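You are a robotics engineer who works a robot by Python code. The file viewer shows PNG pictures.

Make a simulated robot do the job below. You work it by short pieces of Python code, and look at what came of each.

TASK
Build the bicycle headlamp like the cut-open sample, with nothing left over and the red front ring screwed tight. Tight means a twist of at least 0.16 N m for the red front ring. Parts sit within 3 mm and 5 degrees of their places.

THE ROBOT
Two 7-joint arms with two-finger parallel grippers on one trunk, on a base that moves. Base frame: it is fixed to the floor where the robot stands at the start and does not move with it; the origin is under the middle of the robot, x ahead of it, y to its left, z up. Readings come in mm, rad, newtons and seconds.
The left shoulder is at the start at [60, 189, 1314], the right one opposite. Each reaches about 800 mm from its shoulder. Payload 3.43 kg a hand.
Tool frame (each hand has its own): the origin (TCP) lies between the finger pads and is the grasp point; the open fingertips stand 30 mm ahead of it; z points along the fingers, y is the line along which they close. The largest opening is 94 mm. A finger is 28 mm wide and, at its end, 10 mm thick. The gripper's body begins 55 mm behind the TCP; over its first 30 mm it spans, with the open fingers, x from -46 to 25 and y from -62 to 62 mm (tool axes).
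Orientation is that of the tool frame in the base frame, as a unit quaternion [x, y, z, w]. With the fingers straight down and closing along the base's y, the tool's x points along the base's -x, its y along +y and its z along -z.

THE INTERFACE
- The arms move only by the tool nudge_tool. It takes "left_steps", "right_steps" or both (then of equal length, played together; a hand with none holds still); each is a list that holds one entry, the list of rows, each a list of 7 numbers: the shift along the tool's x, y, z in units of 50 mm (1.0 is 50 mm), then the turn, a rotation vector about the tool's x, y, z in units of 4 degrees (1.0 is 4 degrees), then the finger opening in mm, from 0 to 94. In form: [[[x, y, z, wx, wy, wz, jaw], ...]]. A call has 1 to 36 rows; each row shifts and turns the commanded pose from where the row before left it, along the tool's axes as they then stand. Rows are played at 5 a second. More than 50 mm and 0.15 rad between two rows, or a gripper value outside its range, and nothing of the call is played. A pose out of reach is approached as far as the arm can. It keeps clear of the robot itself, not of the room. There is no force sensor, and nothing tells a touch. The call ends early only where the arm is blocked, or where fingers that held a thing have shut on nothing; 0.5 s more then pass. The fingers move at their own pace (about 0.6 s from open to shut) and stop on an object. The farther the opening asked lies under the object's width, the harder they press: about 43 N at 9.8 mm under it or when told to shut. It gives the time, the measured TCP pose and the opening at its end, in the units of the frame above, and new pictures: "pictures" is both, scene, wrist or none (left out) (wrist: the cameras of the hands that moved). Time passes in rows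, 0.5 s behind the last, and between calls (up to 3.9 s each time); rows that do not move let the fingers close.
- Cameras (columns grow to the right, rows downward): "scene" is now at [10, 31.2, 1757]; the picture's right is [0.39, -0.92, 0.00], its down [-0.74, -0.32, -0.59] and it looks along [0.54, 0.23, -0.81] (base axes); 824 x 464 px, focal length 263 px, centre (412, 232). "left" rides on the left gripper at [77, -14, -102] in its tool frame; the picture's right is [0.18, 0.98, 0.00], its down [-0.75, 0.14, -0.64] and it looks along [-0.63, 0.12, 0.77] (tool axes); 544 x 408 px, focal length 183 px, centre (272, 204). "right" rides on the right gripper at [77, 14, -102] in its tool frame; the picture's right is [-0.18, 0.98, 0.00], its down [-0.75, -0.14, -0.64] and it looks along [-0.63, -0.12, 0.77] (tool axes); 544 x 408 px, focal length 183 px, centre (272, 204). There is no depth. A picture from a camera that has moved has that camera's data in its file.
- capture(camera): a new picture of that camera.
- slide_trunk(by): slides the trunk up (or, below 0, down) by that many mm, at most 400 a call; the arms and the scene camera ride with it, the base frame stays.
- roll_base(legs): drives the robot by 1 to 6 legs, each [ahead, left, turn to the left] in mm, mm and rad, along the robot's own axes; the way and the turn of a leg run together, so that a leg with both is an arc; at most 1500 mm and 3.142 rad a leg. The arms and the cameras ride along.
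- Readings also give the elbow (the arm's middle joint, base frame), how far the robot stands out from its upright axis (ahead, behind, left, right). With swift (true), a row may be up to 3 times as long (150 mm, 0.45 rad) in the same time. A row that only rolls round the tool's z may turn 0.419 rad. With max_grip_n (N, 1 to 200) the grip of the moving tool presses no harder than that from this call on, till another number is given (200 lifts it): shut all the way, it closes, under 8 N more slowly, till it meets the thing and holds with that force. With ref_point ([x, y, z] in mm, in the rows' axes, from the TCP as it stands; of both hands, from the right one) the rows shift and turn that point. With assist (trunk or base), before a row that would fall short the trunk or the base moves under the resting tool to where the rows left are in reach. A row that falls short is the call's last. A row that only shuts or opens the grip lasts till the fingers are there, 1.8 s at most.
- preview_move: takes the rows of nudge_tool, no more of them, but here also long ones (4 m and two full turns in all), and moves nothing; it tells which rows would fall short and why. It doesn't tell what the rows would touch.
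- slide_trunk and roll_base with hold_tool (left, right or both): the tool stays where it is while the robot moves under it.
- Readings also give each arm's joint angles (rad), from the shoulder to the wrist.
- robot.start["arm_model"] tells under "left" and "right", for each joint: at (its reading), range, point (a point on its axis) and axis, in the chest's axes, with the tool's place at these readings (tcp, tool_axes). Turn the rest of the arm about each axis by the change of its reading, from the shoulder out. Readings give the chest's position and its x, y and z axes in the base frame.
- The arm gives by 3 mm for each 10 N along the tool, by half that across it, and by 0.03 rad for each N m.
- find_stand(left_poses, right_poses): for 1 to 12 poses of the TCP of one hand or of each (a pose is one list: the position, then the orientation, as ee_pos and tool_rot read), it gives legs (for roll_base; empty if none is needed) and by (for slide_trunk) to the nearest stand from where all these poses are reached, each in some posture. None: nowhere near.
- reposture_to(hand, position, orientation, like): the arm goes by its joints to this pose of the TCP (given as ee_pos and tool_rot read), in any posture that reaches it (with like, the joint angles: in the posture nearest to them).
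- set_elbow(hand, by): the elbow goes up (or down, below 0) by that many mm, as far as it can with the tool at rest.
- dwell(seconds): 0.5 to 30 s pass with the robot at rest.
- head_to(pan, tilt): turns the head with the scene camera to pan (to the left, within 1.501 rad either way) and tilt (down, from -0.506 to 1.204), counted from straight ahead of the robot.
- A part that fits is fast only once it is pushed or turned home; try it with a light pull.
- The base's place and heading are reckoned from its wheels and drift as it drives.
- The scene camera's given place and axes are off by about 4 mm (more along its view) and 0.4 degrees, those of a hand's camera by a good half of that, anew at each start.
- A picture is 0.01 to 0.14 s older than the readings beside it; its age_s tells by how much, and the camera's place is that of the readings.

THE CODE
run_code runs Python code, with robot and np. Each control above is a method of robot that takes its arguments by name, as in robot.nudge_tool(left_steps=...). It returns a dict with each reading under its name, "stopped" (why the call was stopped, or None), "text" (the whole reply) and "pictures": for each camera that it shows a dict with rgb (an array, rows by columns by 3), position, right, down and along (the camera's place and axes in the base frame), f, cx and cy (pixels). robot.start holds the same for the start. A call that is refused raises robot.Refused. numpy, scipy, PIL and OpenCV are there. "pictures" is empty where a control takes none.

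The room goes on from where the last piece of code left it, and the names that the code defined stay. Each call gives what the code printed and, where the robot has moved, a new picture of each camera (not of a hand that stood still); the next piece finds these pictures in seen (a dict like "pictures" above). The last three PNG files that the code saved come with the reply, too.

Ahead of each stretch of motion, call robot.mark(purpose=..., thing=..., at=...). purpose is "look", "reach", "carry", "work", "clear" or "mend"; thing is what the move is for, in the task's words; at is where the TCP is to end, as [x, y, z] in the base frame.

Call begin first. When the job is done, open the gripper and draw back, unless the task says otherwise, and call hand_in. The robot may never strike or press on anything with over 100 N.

Request:
begin()

```text
The code runs in /workdir/runs/start0.
time_s: 0.0
left_ee_pos: [330.4, 374.3, 1093.8]
left_tool_rot: [0.0, 1.0, 0.0, -0.001]
left_gripper_width: 94.0
left_joint angles: [0.597, 0.349, 0.511, 1.913, 0.0, 0.368, -0.595]
left_elbow: [224.0, 300.4, 1541.0]
right_ee_pos: [286.3, 29.7, 1136.7]
right_tool_rot: [0.0, 1.0, -0.001, -0.001]
right_gripper_width: 93.8
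right_joint angles: [-0.766, 0.284, 0.358, 2.072, 0.0, 0.429, 0.766]
right_elbow: [180.5, -73.2, 1575.5]
trunk travel left (down, up): [-886.0, 104.0]
robot x, y, heading: [-0.7, 3.5, -0.0]
stands out: [386.0, 230.0, 436.0, 280.0]
chest position: [1.0, 0.2, 1314.3]
chest axes: [[1.0, 0.0, -0.001], [0.0, 1.0, -0.0012], [0.001, 0.0012, 1.0]]
head pan, tilt: [0.403, 0.937]
at 0 s; pictures: scene, right, left
```

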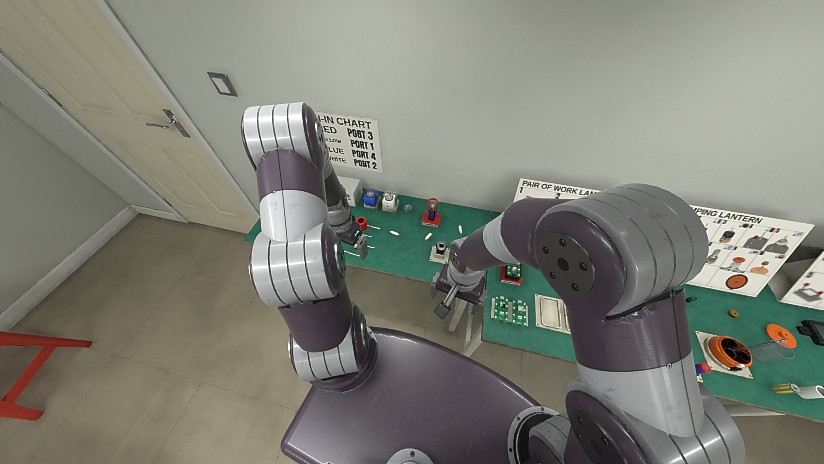

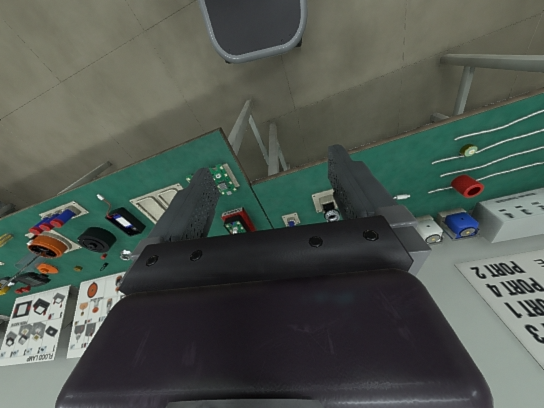

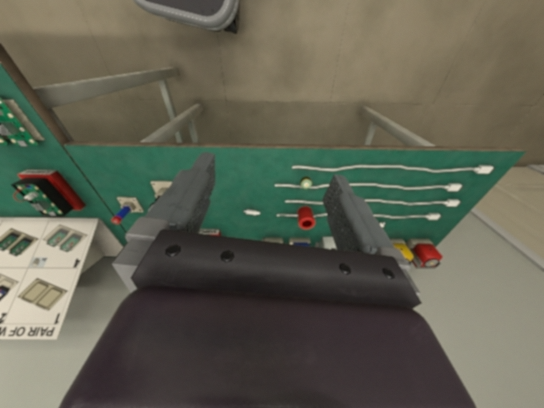

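```python
from PIL import Image
import os
print(robot.start.keys())
print(robot.start['text'])
P=robot.start['pictures']
for k,v in P.items():
    print(k,{a:(b if a!='rgb' else b.shape) for a,b in v.items()})
def crop(p,box,s,name):
    im=Image.fromarray(p['rgb'].astype(np.uint8)).crop(box)
    im=im.resize((int(im.width*s),int(im.height*s)),Image.BICUBIC); im.save(name)
crop(P['scene'],(320,170,540,310),6,'a.png')
crop(P['right'],(260,110,544,270),5,'b.png')
crop(P['left'],(90,130,370,280),5,'c.png')
print(robot.start['arm_model'])
```

```text
dict_keys(['stopped', 'text', 'time_s', 'left_ee_pos', 'left_tool_rot', 'left_gripper_width', 'left_joint angles', 'left_elbow', 'right_ee_pos', 'right_tool_rot', 'right_gripper_width', 'right_joint angles', 'right_elbow', 'trunk travel left (down, up)', 'robot x, y, heading', 'stands out', 'chest position', 'chest axes', 'head pan, tilt', 'pictures', 'arm_model'])
time_s: 0.0
left_ee_pos: [330.4, 374.3, 1093.8]
left_tool_rot: [0.0, 1.0, 0.0, -0.001]
left_gripper_width: 94.0
left_joint angles: [0.597, 0.349, 0.511, 1.913, 0.0, 0.368, -0.595]
left_elbow: [224.0, 300.4, 1541.0]
right_ee_pos: [286.3, 29.7, 1136.7]
right_tool_rot: [0.0, 1.0, -0.001, -0.001]
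right_gripper_width: 93.8
right_joint angles: [-0.766, 0.284, 0.358, 2.072, 0.0, 0.429, 0.766]
right_elbow: [180.5, -73.2, 1575.5]
trunk travel left (down, up): [-886.0, 104.0]
robot x, y, heading: [-0.7, 3.5, -0.0]
stands out: [386.0, 230.0, 436.0, 280.0]
chest position: [1.0, 0.2, 1314.3]
chest axes: [[1.0, 0.0, -0.001], [0.0, 1.0, -0.0012], [0.001, 0.0012, 1.0]]
head pan, tilt: [0.403, 0.937]
scene {'position': array([  10. ,   31.2, 1757. ]), 'right': array([ 3.915e-01, -9.202e-01,  7.000e-04]), 'down': array([-0.7424, -0.3164, -0.5906]), 'along': array([ 0.5437,  0.2307, -0.807 ]), 'f': 263.0, 'cx': 412.0, 'cy': 232.0, 'age_s': 0.03, 'rgb': (464, 824, 3)}
right {'position': array([ 208.2,   43.9, 1237.3]), 'right': array([ 0.1842,  0.9829, -0.0022]), 'down': array([ 0.7546, -0.1401,  0.6412]), 'along': array([ 0.6298, -0.1198, -0.7675]), 'f': 182.8, 'cx': 272.0, 'cy': 204.0, 'age_s': 0.027, 'rgb': (408, 544, 3)}
left {'position': array([ 256. ,  360. , 1197.7]), 'right': array([-0.1846,  0.9828, -0.0023]), 'down': array([0.7547, 0.1433, 0.6403]), 'along': array([ 0.6295,  0.1165, -0.7682]), 'f': 182.8, 'cx': 272.0, 'cy': 204.0, 'age_s': 0.025, 'rgb': (408, 544, 3)}
{'left': {'at': [0.59638, 0.34941, 0.51068, 1.91306, -0.0007, 0.36844, -0.59586], 'range': [[-2.25147, 2.25147], [-0.31416, 2.70526], [-0.45379, 1.65806], [0.03491, 2.56563], [-2.86234, 2.86234], [-2.00713, 0.95993], [-3.00197, 3.00197]], 'point': [[58.8, 187.4, -99.3], [58.7, 187.2, 0.7], [103.5, 217.6, 149.9], [221.7, 297.8, 227.4], [274.3, 333.5, 159.3], [329.3, 371.0, -12.2], [329.3, 371.1, -82.2]], 'axis': [[-0.001, -0.0012, 1.0], [-0.5617, 0.8274, 0.0004], [-0.5617, 0.8274, 0.0004], [-0.5617, 0.8274, 0.0004], [-0.299, -0.2035, 0.9323], [-0.5612, 0.8277, 0.0007], [-0.001, -0.0015, 1.0]], 'slides': [False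, False, False, False, False, False, False], 'tcp': [329.5, 371.3, -217.2], 'tool_axes': [[-1.0, 0.0001, -0.001], [0.0001, 1.0, 0.0015], [0.001, 0.0015, -1.0]]}, 'right': {'at': [-0.76672, 0.28379, 0.35727, 2.07083, 0.00017, 0.42953, 0.76655], 'range': [[-2.25147, 2.25147], [-0.31416, 2.70526], [-0.45379, 1.65806], [0.03491, 2.56563], [-2.86234, 2.86234], [-2.00713, 0.95993], [-3.00197, 3.00197]], 'point': [[58.8, -190.3, -99.8], [58.7, -190.4, 0.2], [90.5, -159.8, 152.7], [178.8, -74.7, 259.4], [227.5, -27.8, 195.3], [282.9, 25.6, 28.2], [282.9, 25.7, -41.8]], 'axis': [[0.001, 0.0012, -1.0], [-0.6938, 0.7201, 0.0002], [-0.6938, 0.7201, 0.0002], [-0.6938, 0.7201, 0.0002], [0.3009, 0.2901, -0.9084], [-0.6937, 0.7203, 0.0002], [0.0011, 0.0014, -1.0]], 'slides': [False, False, False, False, False, False, False], 'tcp': [283.1, 25.9, -176.8], 'tool_axes': [[-1.0, -0.0001, -0.0011], [-0.0001, 1.0, 0.0014], [0.0011, 0.0014, -1.0]]}}
at 0 s; pictures: a.png, b.png, c.png
```

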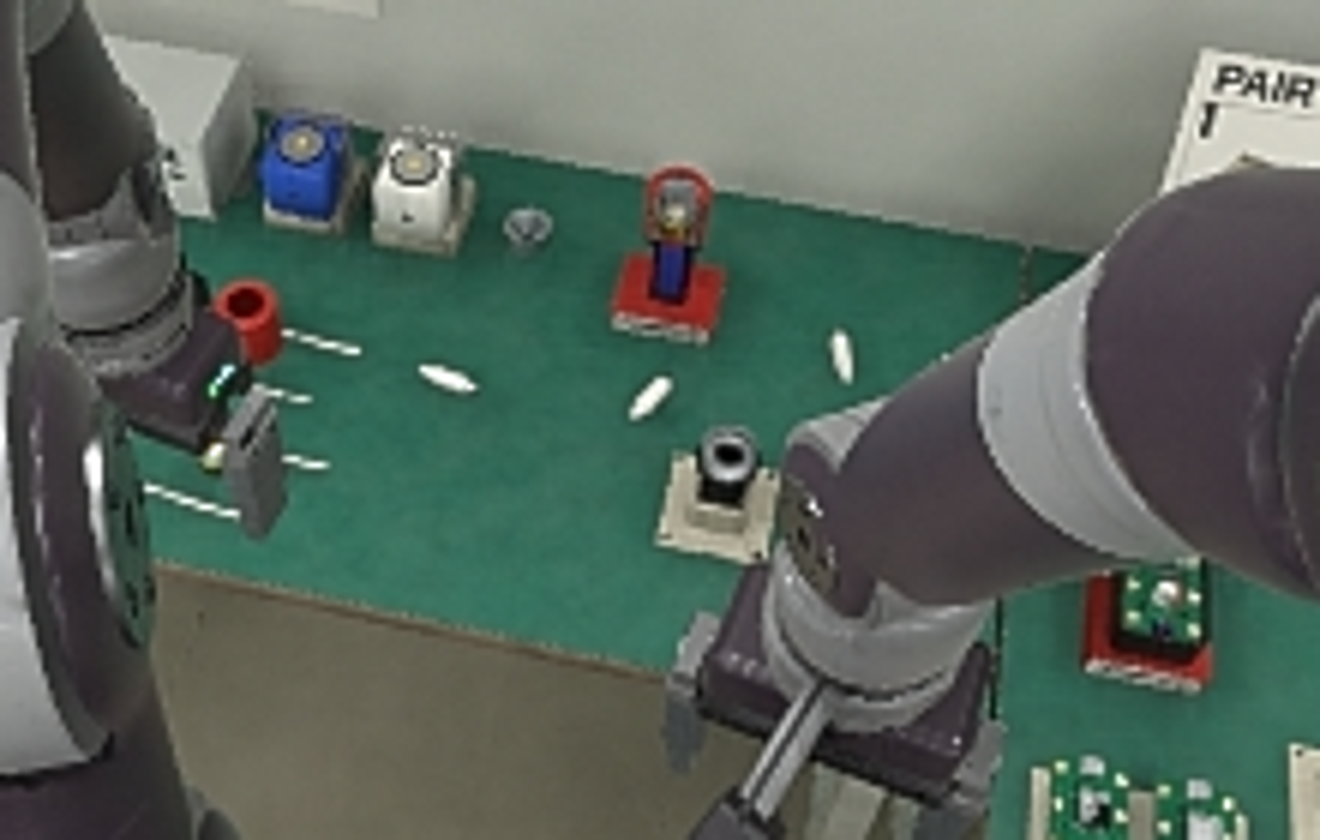

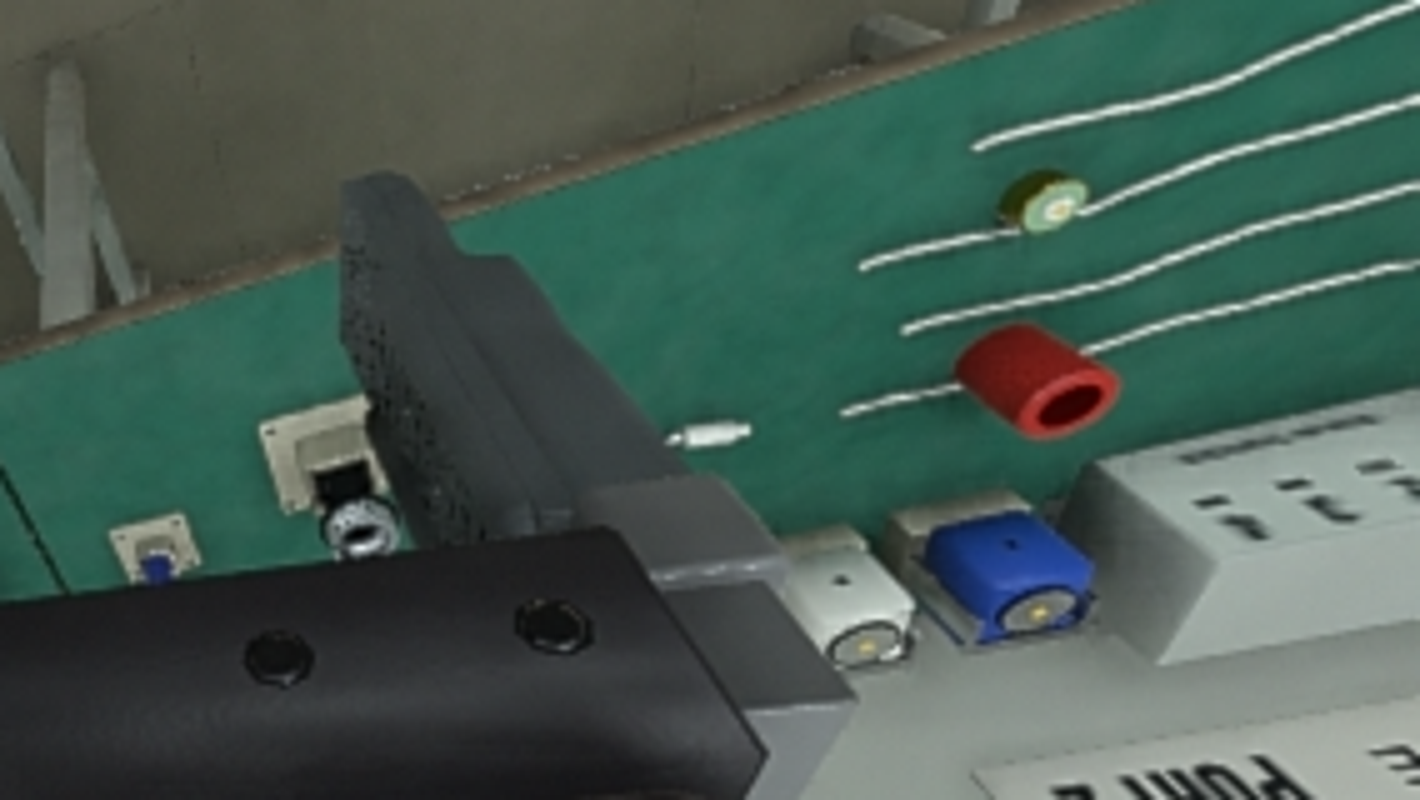

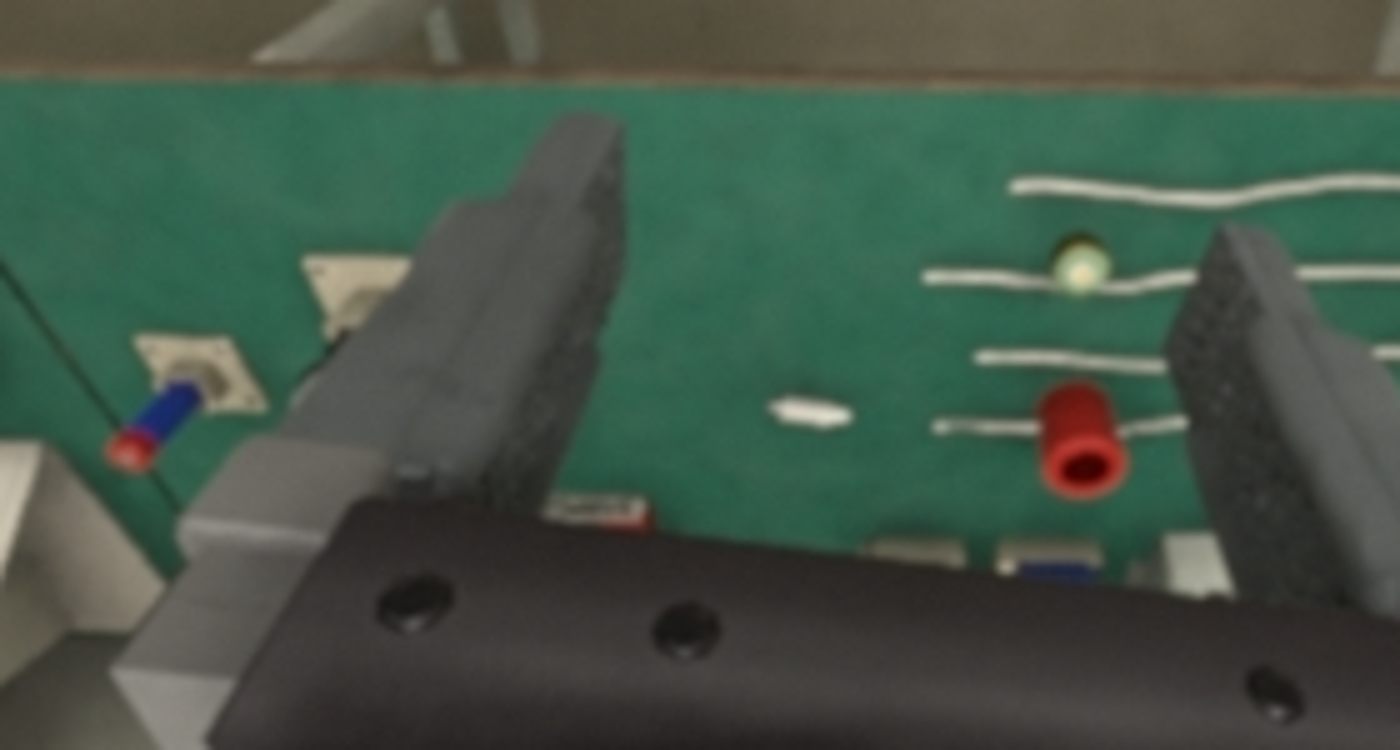

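```python
from scipy.spatial.transform import Rotation as Rot
np.set_printoptions(precision=2,suppress=True)
def ray(p,u,v):
    d=np.array(p['along'])+np.array(p['right'])*(u-p['cx'])/p['f']+np.array(p['down'])*(v-p['cy'])/p['f']
    return np.array(p['position'],float),d/np.linalg.norm(d)
def tri(*obs):
    A=np.zeros((3,3));b=np.zeros(3);R=[]
    for p,u,v in obs:
        o,d=ray(p,u,v);M=np.eye(3)-np.outer(d,d);A+=M;b+=M@o;R.append((o,M))
    x=np.linalg.solve(A,b)
    return x,[float(np.round(np.linalg.norm(M@(x-o)),1)) for o,M in R]
def onz(p,u,v,z):
    o,d=ray(p,u,v);return o+d*(z-o[2])/d[2]
def proj(p,X):
    d=np.array(X,float)-np.array(p['position']);z=d@np.array(p['along'])
    return np.stack([p['cx']+p['f']*(d@np.array(p['right']))/z,p['cy']+p['f']*(d@np.array(p['down']))/z],-1)
S0,R0,L0=P['scene'],P['right'],P['left']
print('ring',tri((S0,361.2,220),(R0,474,190.4),(L0,306.6,223)))
print('led',tri((S0,355.8,246.2),(R0,471,151.4),(L0,306.2,184)))
print('conn',tri((S0,394.5,233),(R0,402.4,196.8),(L0,252.2,212.2)))
print('body',tri((S0,441.5,245.8),(R0,332.4,216)))
print('batt plate',tri((R0,260+110/5,110+530/5),(L0,90+135/5,130+338/5)))
print('body plate',tri((R0,260+260/5,110+422/5),(L0,90+303/5,130+258/5)))
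Image.fromarray(S0['rgb']).resize((1648,928),Image.BICUBIC).save('a.png')
Image.fromarray(R0['rgb']).resize((1632,1224),Image.BICUBIC).save('b.png')
Image.fromarray(L0['rgb']).resize((1632,1224),Image.BICUBIC).save('c.png')
```

```text
ring (array([597.  , 525.3 , 837.88]), [4.6, 6.7, 4.4])
led (array([488.01, 493.17, 807.5 ]), [3.6, 3.3, 5.7])
conn (array([616.88, 370.66, 801.24]), [3.7, 5.5, 4.5])
body (array([607.9 , 150.84, 844.66]), [1.2, 1.2])
batt plate (array([632.77,  -1.93, 798.53]), [5.5, 5.5])
body plate (array([560.7 , 100.53, 798.18]), [5.6, 5.6])
at 0 s; pictures: a.png, b.png, c.png
```

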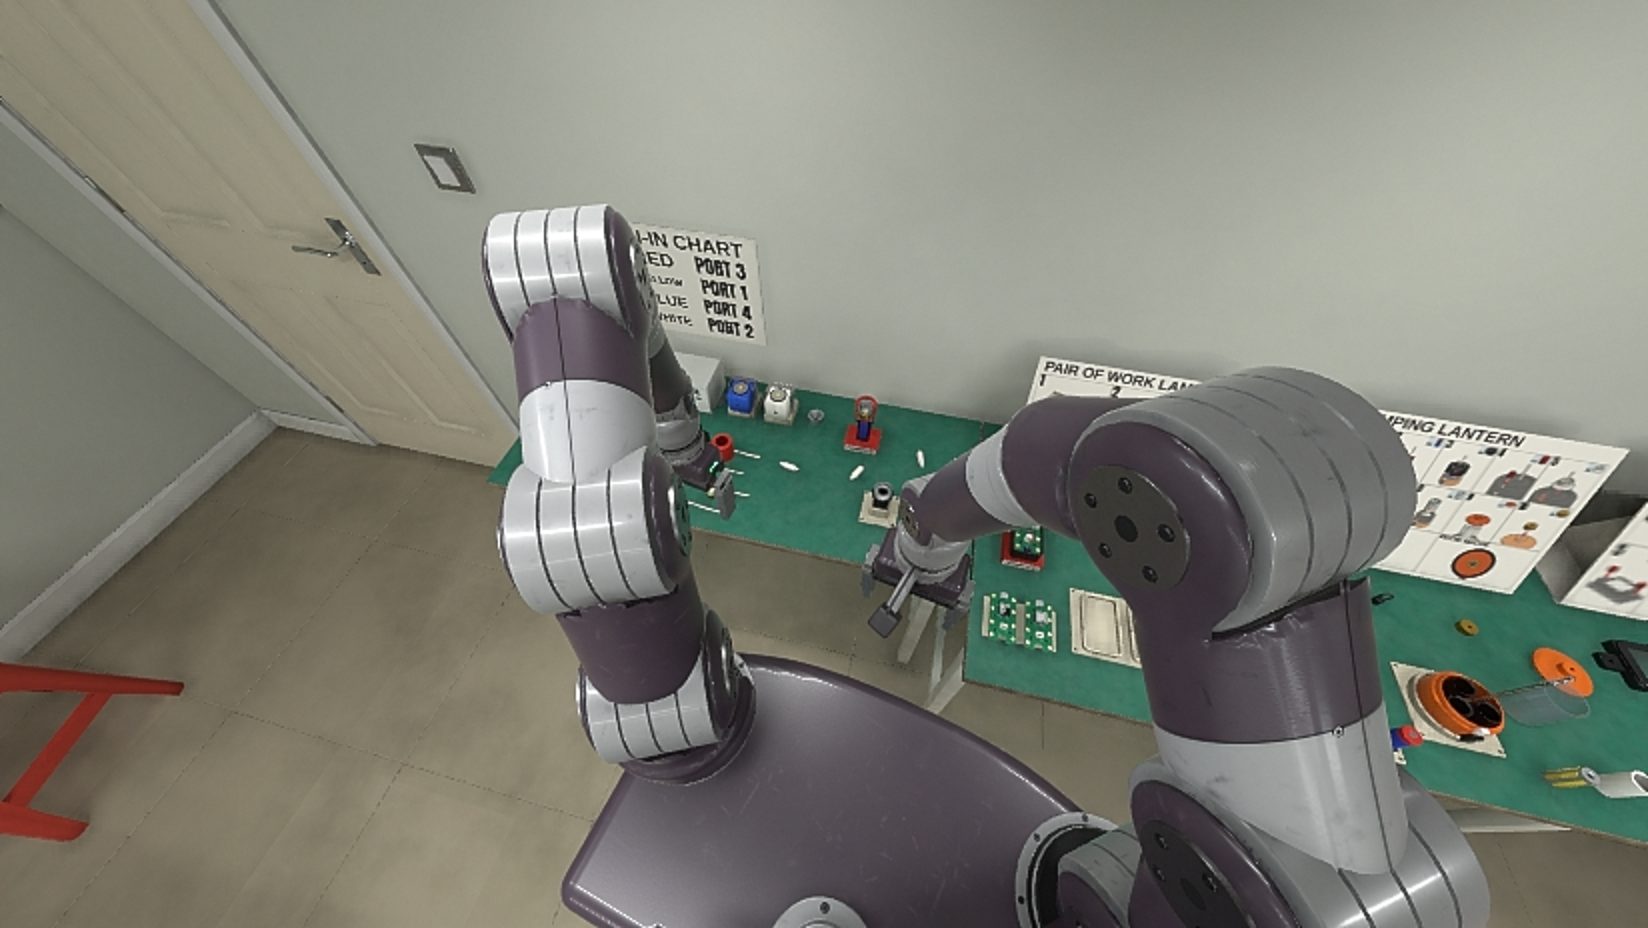

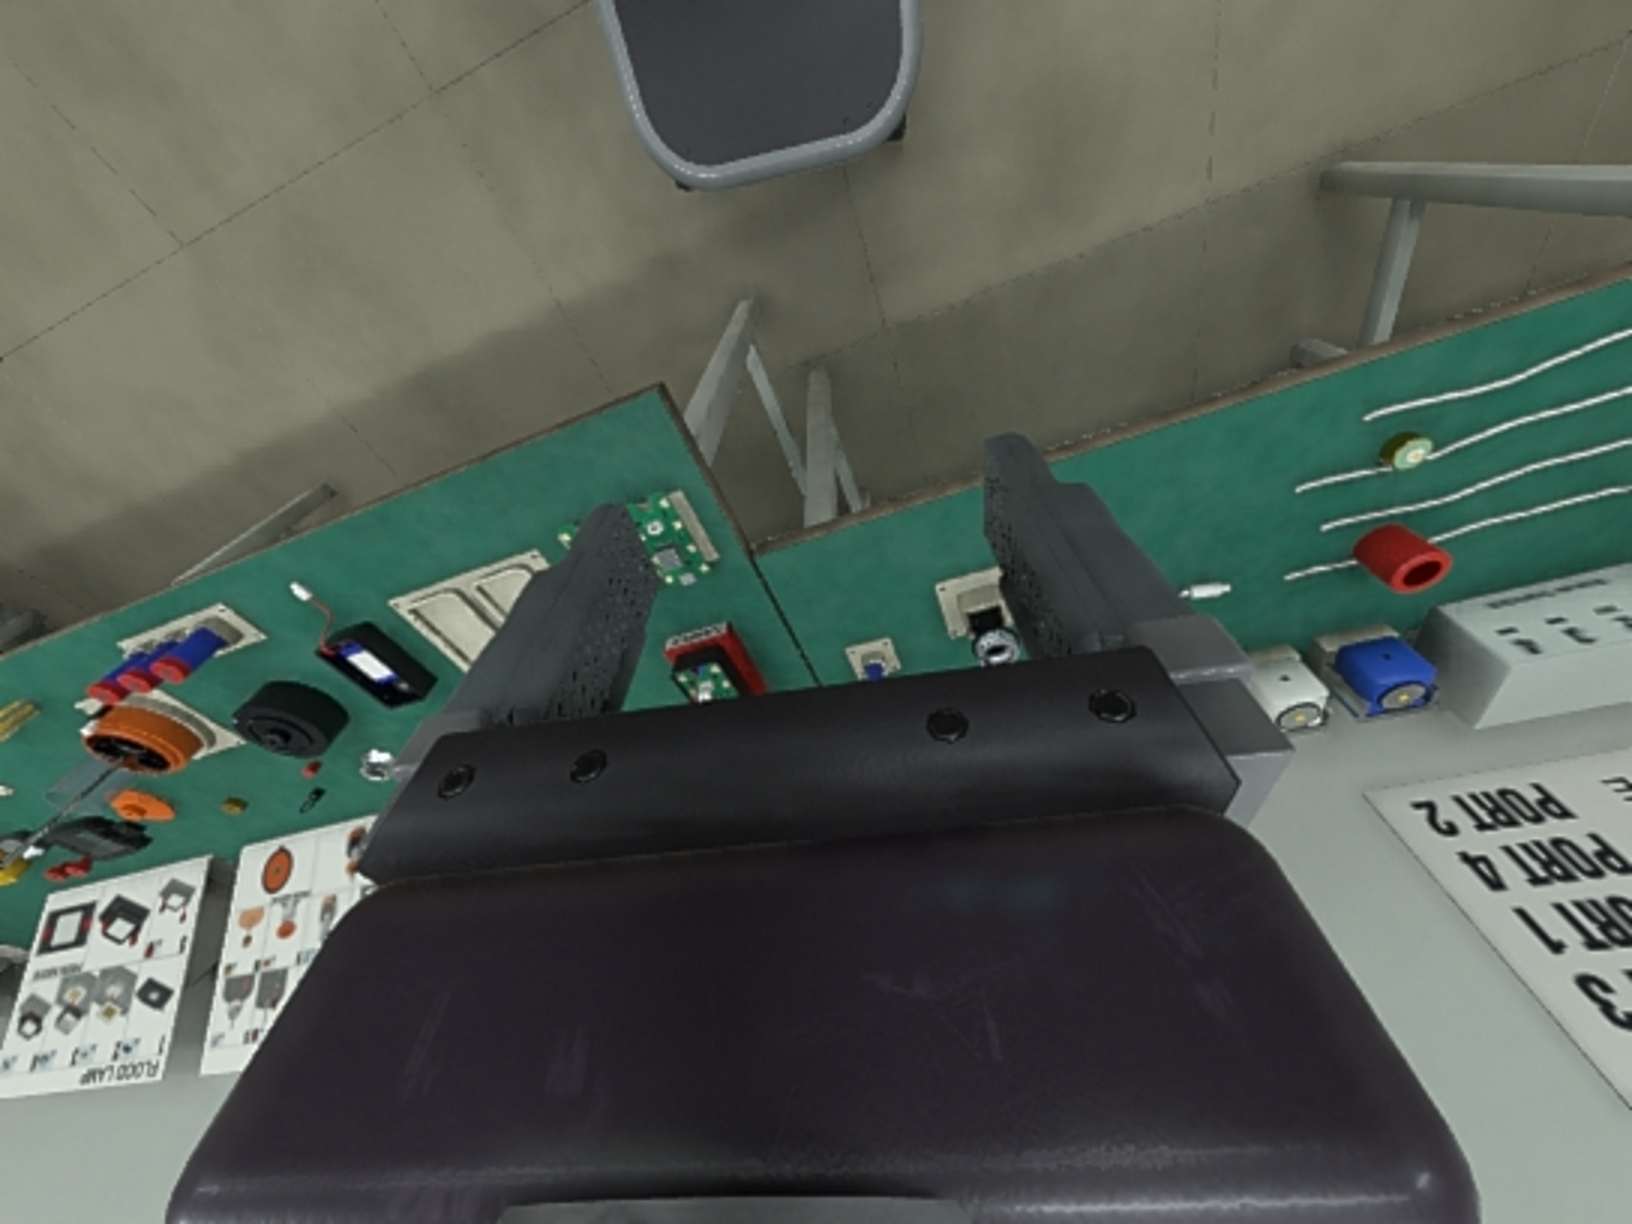

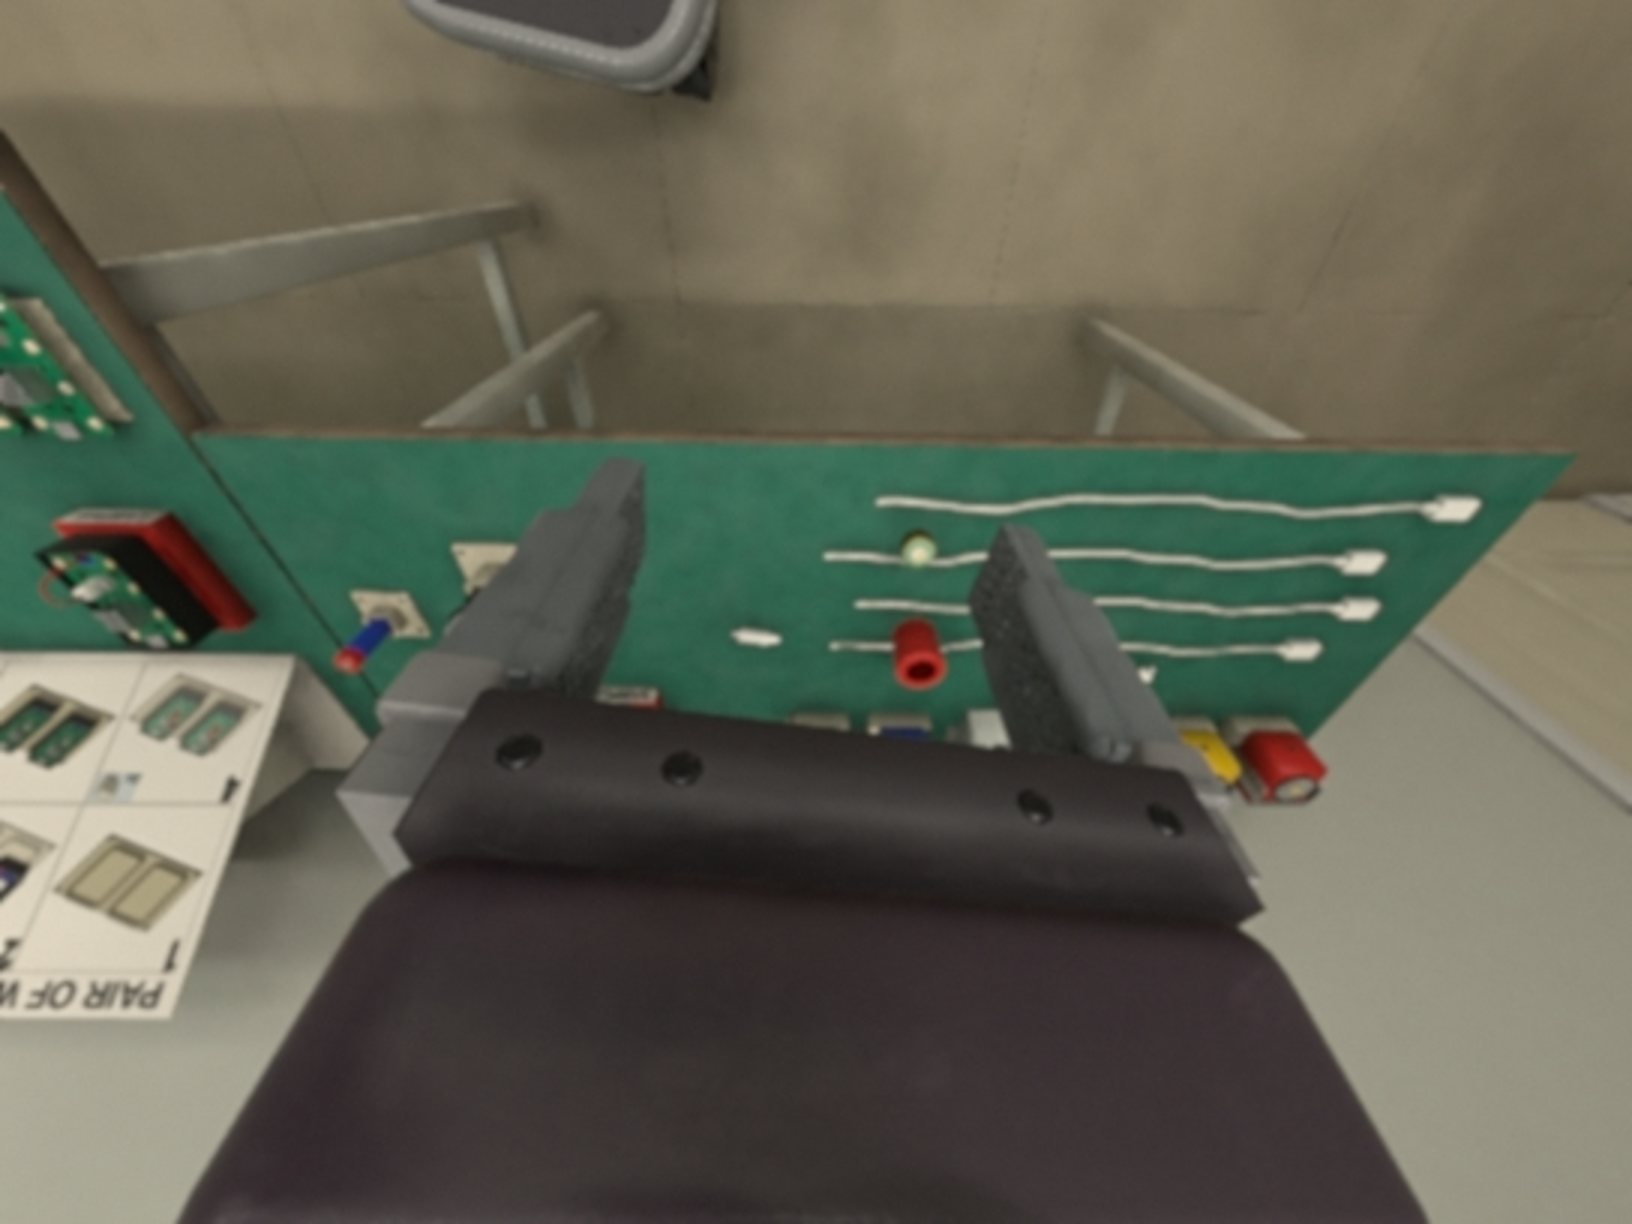

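```python
for n,(u,v) in dict(edge1=(350,264),edge2=(430,282),refl=(408,210),sample=(431.5,219),wall1=(365,188),wall2=(490,211),corner=(482,341),c2=(428.3,236.2),c3=(460.3,229.3),bodybase=(439.5,255)).items():
    print(n,onz(S0,u,v,795))
for n,(u,v) in dict(e1=(195/3,434/3),e2=(1575/3,452/3),batt=(390/3,613/3)).items(): print(n,onz(L0,u,v,795))
for n,(u,v) in dict(corner=(660/3,387/3),inner=(752/3,553/3),batt=(873/3,660/3)).items(): print(n,onz(R0,u,v,795))
def ortho(p,z,x0,x1,y0,y1,s):
    import cv2
    xs=np.arange(x1,x0,-1/s);ys=np.arange(y1,y0,-1/s)
    X,Y=np.meshgrid(xs,ys,indexing='ij')
    uv=proj(p,np.stack([X,Y,np.full_like(X,z)],-1)).astype(np.float32)
    return cv2.remap(p['rgb'],uv[...,0]-.5,uv[...,1]-.5,cv2.INTER_CUBIC)
Image.fromarray(ortho(S0,795,250,950,-300,900,1.3)).save('a.png')
q=[0,1,0,0]
pts=[[597,525,830],[488,493,825],[608,151,900],[660,15,870],[760,390,825],[608,151,1000]]
print(robot.find_stand(left_poses=[p+q for p in pts]))
print(robot.find_stand(right_poses=[p+q for p in pts]))
```

```text
edge1 [405.16 478.95 795.  ]
edge2 [459.33 143.77 795.  ]
refl [771.68 375.52 795.  ]
sample [763.79 251.51 795.  ]
wall1 [822.09 639.76 795.  ]
wall2 [920.65   9.74 795.  ]
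corner [ 321.23 -101.77  795.  ]
c2 [665.3  229.89 795.  ]
c3 [758.67 109.23 795.  ]
bodybase [592.32 150.88 795.  ]
e1 [501.56 -71.45 795.  ]
e2 [320.65 963.05 795.  ]
batt [663.45  19.69 795.  ]
corner [ 323.2  -102.93  795.  ]
inner [487.01 -72.16 795.  ]
batt [652.61  25.31 795.  ]
{'stopped': None, 'text': 'legs: [[225.0, 150.0, 0.0], [0.0, 0.0, -0.524]]\nby: -100.0', 'legs': [[225.0, 150.0, 0.0], [0.0, 0.0, -0.524]], 'by': -100.0, 'pictures': {}}
{'stopped': None, 'text': 'legs: [[300.0, 300.0, 0.0], [0.0, 0.0, 0.262]]\nby: -100.0', 'legs': [[300.0, 300.0, 0.0], [0.0, 0.0, 0.262]], 'by': -100.0, 'pictures': {}}
at 0 s; pictures: scene, a.png
```

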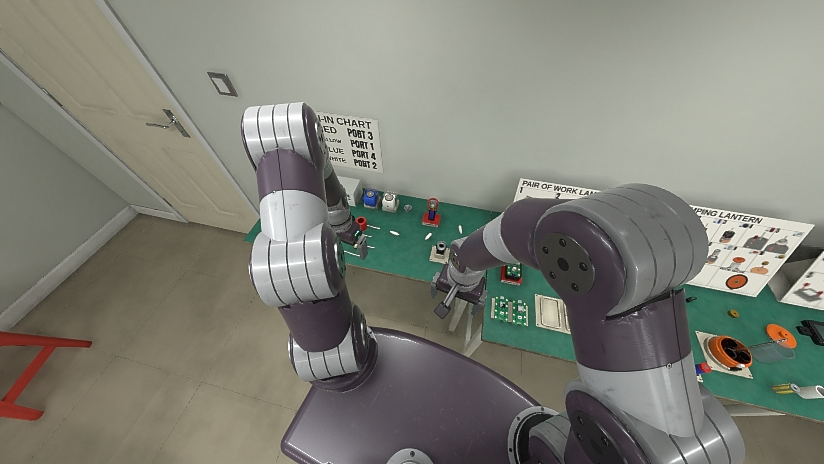

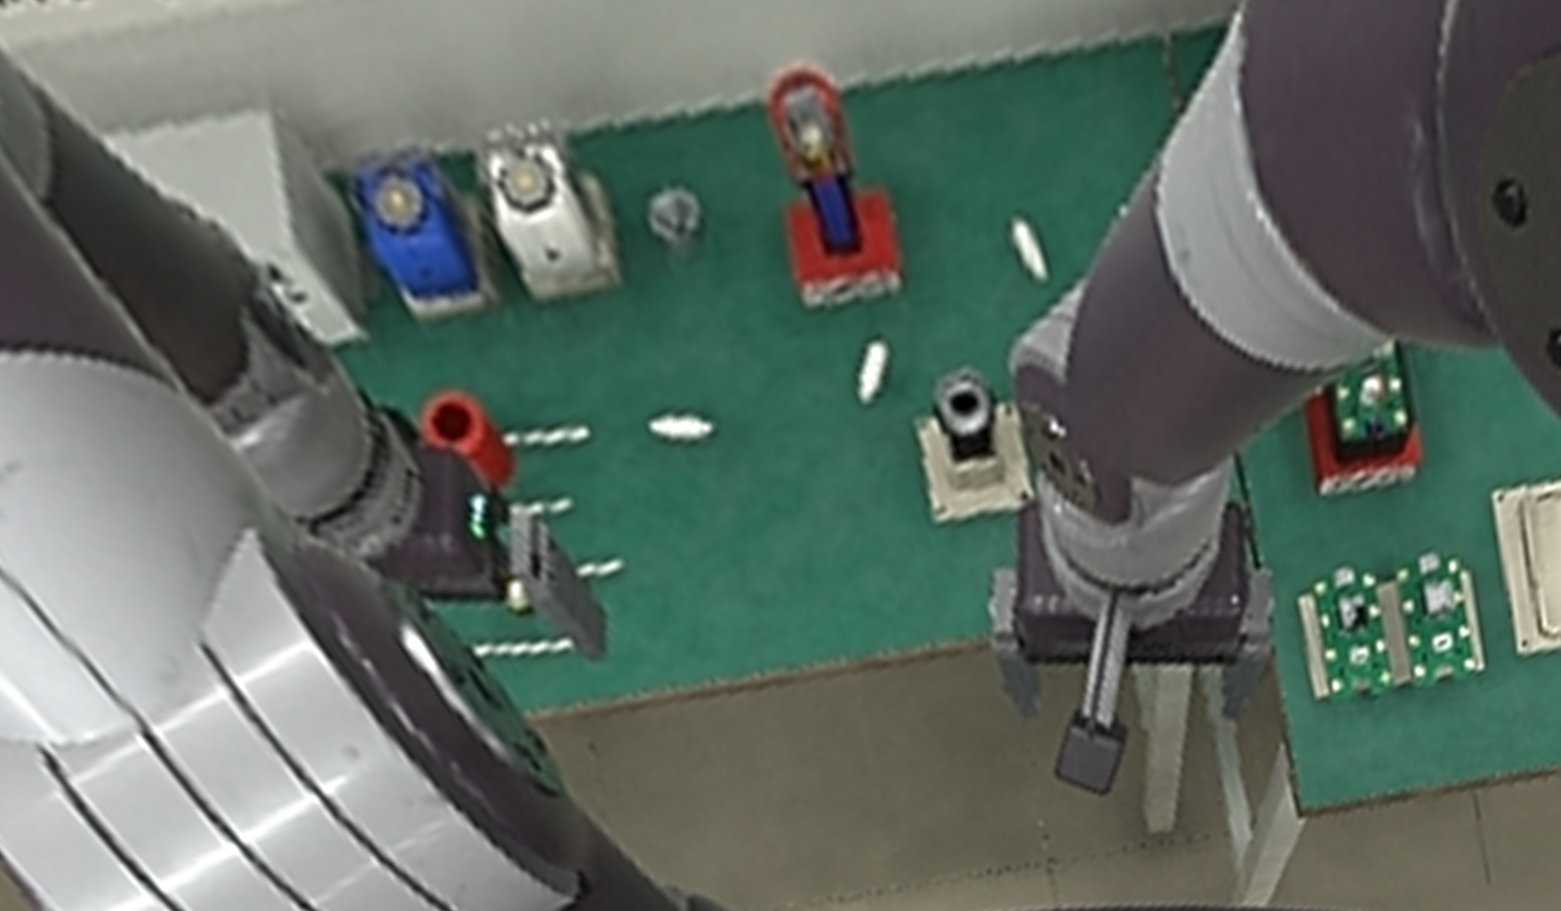

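```python
for z in (0,150,250,300):
    print(z,[onz(R0,u/3,v/3,z) for u,v in [(700,190),(870,145),(600,5),(920,20)]],[onz(L0,u/3,v/3,z) for u,v in [(640,90),(712,20),(420,10)]])
print('leg feet',onz(R0,748/3,300/3,0),onz(R0,818/3,368/3,0),onz(R0,1325/3,178/3,0))
print(onz(L0,522/3,212/3,0),onz(L0,600/3,317/3,0),onz(L0,1090/3,325/3,0))
print('chest front',[onz(S0,u,v,1215) for u,v in [(380,328),(430,345),(480,375),(530,405),(283,445)]])
```

```text
0 [array([ 218.18, -171.96,    0.  ]), array([213.23, 134.59,   0.  ]), array([ -24.77, -250.99,    0.  ]), array([ 81.21, 228.5 ,   0.  ])] [array([230.23,  68.33,   0.  ]), array([132.7 , 175.64,   0.  ]), array([ 202.48, -251.71,    0.  ])]
150 [array([ 216.97, -145.79,  150.  ]), array([212.62, 123.59, 150.  ]), array([   3.47, -215.24,  150.  ]), array([ 96.6 , 206.12, 150.  ])] [array([233.46, 104.86, 150.  ]), array([148.14, 198.73, 150.  ]), array([ 209.18, -175.1 ,  150.  ])]
250 [array([ 216.16, -128.35,  250.  ]), array([212.22, 116.26, 250.  ]), array([  22.3 , -191.41,  250.  ]), array([106.87, 191.2 , 250.  ])] [array([235.61, 129.21, 250.  ]), array([158.44, 214.12, 250.  ]), array([ 213.65, -124.02,  250.  ])]
300 [array([ 215.76, -119.62,  300.  ]), array([212.01, 112.6 , 300.  ]), array([  31.71, -179.49,  300.  ]), array([112.  , 183.74, 300.  ])] [array([236.69, 141.39, 300.  ]), array([163.59, 221.82, 300.  ]), array([215.88, -98.49, 300.  ])]
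leg feet [ 402.37 -133.13    0.  ] [554.58 -19.42   0.  ] [405.45 919.18   0.  ]
[ 428.76 -139.76    0.  ] [575.14 -14.57   0.  ] [410.32 937.51   0.  ]
chest front [array([ 129.29,  151.6 , 1215.  ]), array([ 138.52,   47.44, 1215.  ]), array([ 125.93,  -54.94, 1215.  ]), array([ 114.76, -145.79, 1215.  ]), array([ -95.22,  210.71, 1215.  ])]
at 0 s; pictures: none, as the robot has not moved
```

```python
from scipy.optimize import least_squares
AM=robot.start['arm_model']
def fk(h,q):
    m=AM[h];R=np.eye(3);t=np.zeros(3);pts=[]
    for i in range(7):
        a=np.array(m['axis'][i]);a=a/np.linalg.norm(a);p=np.array(m['point'][i])
        pts.append(R@p+t)
        Ri=Rot.from_rotvec(a*(q[i]-m['at'][i])).as_matrix()
        t=t+R@(p-Ri@p);R=R@Ri
    return R@np.array(m['tcp'])+t,R@np.array(m['tool_axes']).T,pts
def Rdown(yaw,pitch=0):
    # yaw about base z (deg); pitch>0 leans the fingers forward
    return (Rot.from_euler('z',yaw,degrees=True)*Rot.from_euler('y',-pitch,degrees=True)*Rot.from_quat([0,1,0,0])).as_matrix()
def ik(h,p,R,stand,q0=None):
    x,y,th,z=stand;Rc=Rot.from_euler('z',th).as_matrix()
    pc=Rc.T@(np.array(p)-[x,y,z]);Rcx=Rc.T@R
    m=AM[h];rg=np.array(m['range']);q0=np.array(m['at'] if q0 is None else q0)
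    def f(q):
        a,b,_=fk(h,q);return np.r_[a-pc,200*Rot.from_matrix(b.T@Rcx).as_rotvec(),0.3*(q-q0)]
    s=least_squares(f,q0,bounds=(rg[:,0]+.02,rg[:,1]-.02))
    return s.x,float(np.linalg.norm(s.fun[:6]))
for st in [(200,240,.166,1164),(220,240,.166,1164)]:
    print(st)
    for h,n,p in [('left','refl',[765,372,828]),('left','refl hi',[765,372,950]),('left','led',[488,493,828]),('left','ring',[597,525,840]),('left','body',[603,151,880]),('right','cell',[658,22,880]),('right','body',[603,151,980])]:
        print(h,n,*ik(h,p,Rdown(9.5),st))
o,d=ray(S0,433,201);print([o+d*(z-o[2])/d[2] for z in (860,880,900,920)])
```

```text
(200, 240, 0.166, 1164)
left refl [-0.28  1.35  0.09  0.87  0.    0.84  0.28] 0.002589079867510123
left refl hi [-0.28  1.19 -0.21  1.21  0.    0.94  0.28] 2.3333111649310894
left led [ 0.05  0.58  0.72  1.9  -0.02 -0.06 -0.04] 0.003841379645683033
left ring [ 0.07  0.76  0.51  1.59  0.    0.29 -0.08] 0.0011184302596140274
left body [-0.81  0.91  0.3   1.31  0.    0.62  0.81] 0.0018625894524119649
right cell [ 0.27  0.68  0.39  1.76 -0.    0.31 -0.27] 0.0021163508502363335
right body [-0.11  0.34  0.35  2.02 -0.    0.44  0.11] 0.0010977162007832137
(220, 240, 0.166, 1164)
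left refl [-0.29  1.24  0.16  0.99  0.    0.75  0.28] 0.001971967285832483
left refl hi [-0.29  0.96  0.16  1.12  0.    0.91  0.28] 0.0016819354978877346
left led [ 0.07  0.54  0.79  1.93 -0.01 -0.11 -0.06] 0.001874022061733776
left ring [ 0.09  0.71  0.55  1.65  0.    0.23 -0.09] 0.0012679767394292508
left body [-0.84  0.86  0.34  1.38  0.    0.57  0.84] 0.0019364027449414898
right cell [ 0.28  0.64  0.42  1.83 -0.01  0.25 -0.27] 0.0024817382369078794
right body [-0.13  0.29  0.37  2.08 -0.    0.4   0.13] 0.0011563948091101916
[array([815.93, 267.84, 860.  ]), array([797.96, 262.57, 880.  ]), array([779.99, 257.29, 900.  ]), array([762.02, 252.01, 920.  ])]
at 0 s; pictures: none, as the robot has not moved
```

```python
robot.mark(purpose="reach",thing="bicycle headlamp parts on the bench",at=[492,316,987])
r=robot.roll_base(legs=[[234,218,0.166]])
print(r['text'])
LOG=[]
def snap(cams=('scene','left','right')):
    out={}
    for c in cams:
        out[c]=robot.capture(camera=c)['pictures'][c]
    return out
A1=snap();rA1=r
if r['stopped'] is None:
    r=robot.slide_trunk(by=-150);print(r['text'])
    A2=snap();rA2=r
```

```text
time_s: 2.7
left_ee_pos: [479.0, 655.3, 1094.4]
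left_tool_rot: [-0.082, 0.997, -0.002, -0.001]
left_gripper_width: 94.0
left_joint angles: [0.597, 0.349, 0.511, 1.915, 0.0, 0.37, -0.597]
left_elbow: [383.2, 562.1, 1539.6]
right_ee_pos: [491.9, 307.8, 1135.5]
right_tool_rot: [-0.082, 0.997, -0.001, -0.001]
right_gripper_width: 93.8
right_joint angles: [-0.766, 0.283, 0.358, 2.072, 0.0, 0.429, 0.766]
right_elbow: [403.9, 191.0, 1570.0]
trunk travel left (down, up): [-886.0, 104.0]
robot x, y, heading: [210.2, 232.0, 0.165]
stands out: [386.0, 262.0, 436.0, 280.0]
chest position: [215.5, 235.8, 1314.4]
chest axes: [[0.9867, 0.1624, -0.0013], [-0.1624, 0.9867, -0.0015], [0.001, 0.0017, 1.0]]
head pan, tilt: [0.403, 0.937]
time_s: 5.1
left_ee_pos: [480.2, 655.0, 944.9]
left_tool_rot: [-0.081, 0.997, -0.001, -0.001]
left_gripper_width: 94.0
left_joint angles: [0.599, 0.349, 0.511, 1.911, 0.002, 0.37, -0.599]
left_elbow: [384.8, 565.9, 1390.8]
right_ee_pos: [490.6, 308.4, 986.6]
right_tool_rot: [-0.081, 0.997, -0.001, -0.001]
right_gripper_width: 93.8
right_joint angles: [-0.766, 0.283, 0.361, 2.066, 0.0, 0.433, 0.766]
right_elbow: [406.0, 192.8, 1423.3]
trunk travel left (down, up): [-736.0, 254.0]
robot x, y, heading: [210.1, 231.9, 0.165]
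stands out: [385.0, 262.0, 436.0, 280.0]
chest position: [214.9, 234.0, 1164.4]
chest axes: [[0.9867, 0.1624, -0.0009], [-0.1624, 0.9867, -0.0012], [0.0007, 0.0013, 1.0]]
head pan, tilt: [0.403, 0.937]
at 5 s; pictures: scene, right, left
```

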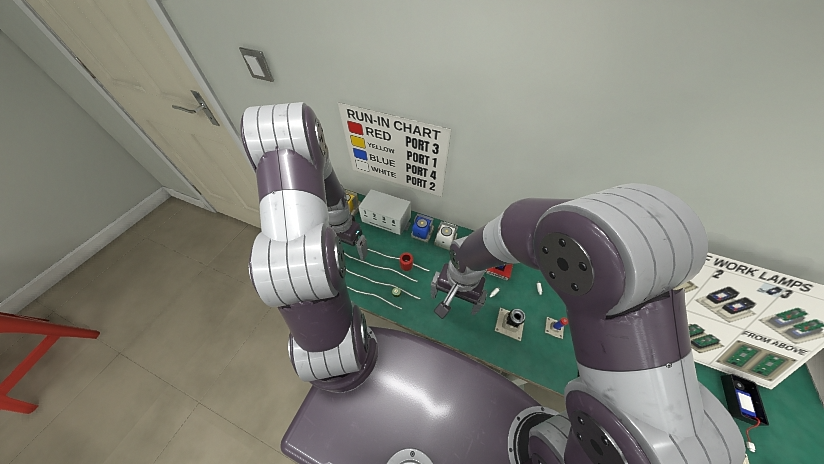

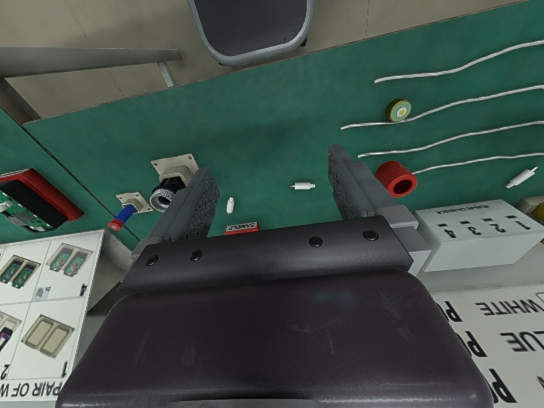

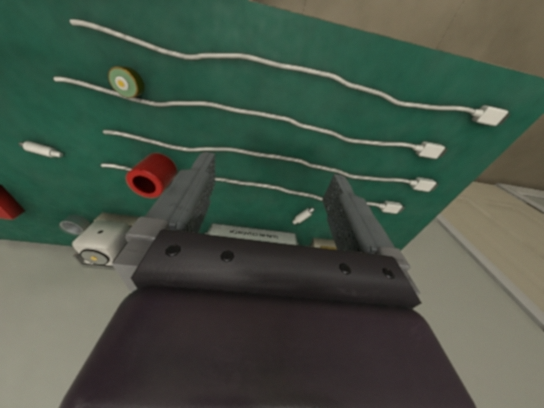

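```python
crop(A2['scene'],(380,215,590,355),7,'a.png')
crop(A2['right'],(95,140,275,245),8,'b.png')
crop(A2['right'],(330,70,480,210),7,'c.png')
for A,rr in ((P,robot.start),(A1,rA1),(A2,rA2)):
  for h in ('left','right'):
    R=Rot.from_quat(rr[h+'_tool_rot']).as_matrix();p=A[h]
    print(h,R.T@(p['position']-rr[h+'_ee_pos']),np.round(R.T@p['along'],4).tolist(),np.round(R.T@p['right'],4).tolist(), rr[h+'_tool_rot'])
print(robot.capture(camera='right')['text'])
```

```text
left [  74.61  -14.3  -103.75] [-0.631, 0.1165, 0.7669] [0.1846, 0.9828, 0.0027] [0.0, 1.0, 0.0, -0.001]
right [  78.3    14.   -100.47] [-0.6313, -0.1183, 0.7665] [-0.1842, 0.9829, -0.0001] [0.0, 1.0, -0.001, -0.001]
left [  75.45  -13.27 -102.18] [-0.6321, 0.1178, 0.7659] [0.1822, 0.9833, -0.0008] [-0.082, 0.997, -0.002, -0.001]
right [  78.08   15.04 -102.26] [-0.6312, -0.12, 0.7663] [-0.1861, 0.9826, 0.0006] [-0.082, 0.997, -0.001, -0.001]
left [  77.37  -12.8  -102.81] [-0.6302, 0.1173, 0.7675] [0.1843, 0.983, 0.0011] [-0.081, 0.997, -0.001, -0.001]
right [  77.67   13.8  -100.56] [-0.6315, -0.1182, 0.7663] [-0.1843, 0.9829, -0.0001] [-0.081, 0.997, -0.001, -0.001]
taken
at 5 s; pictures: a.png, b.png, c.png
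```

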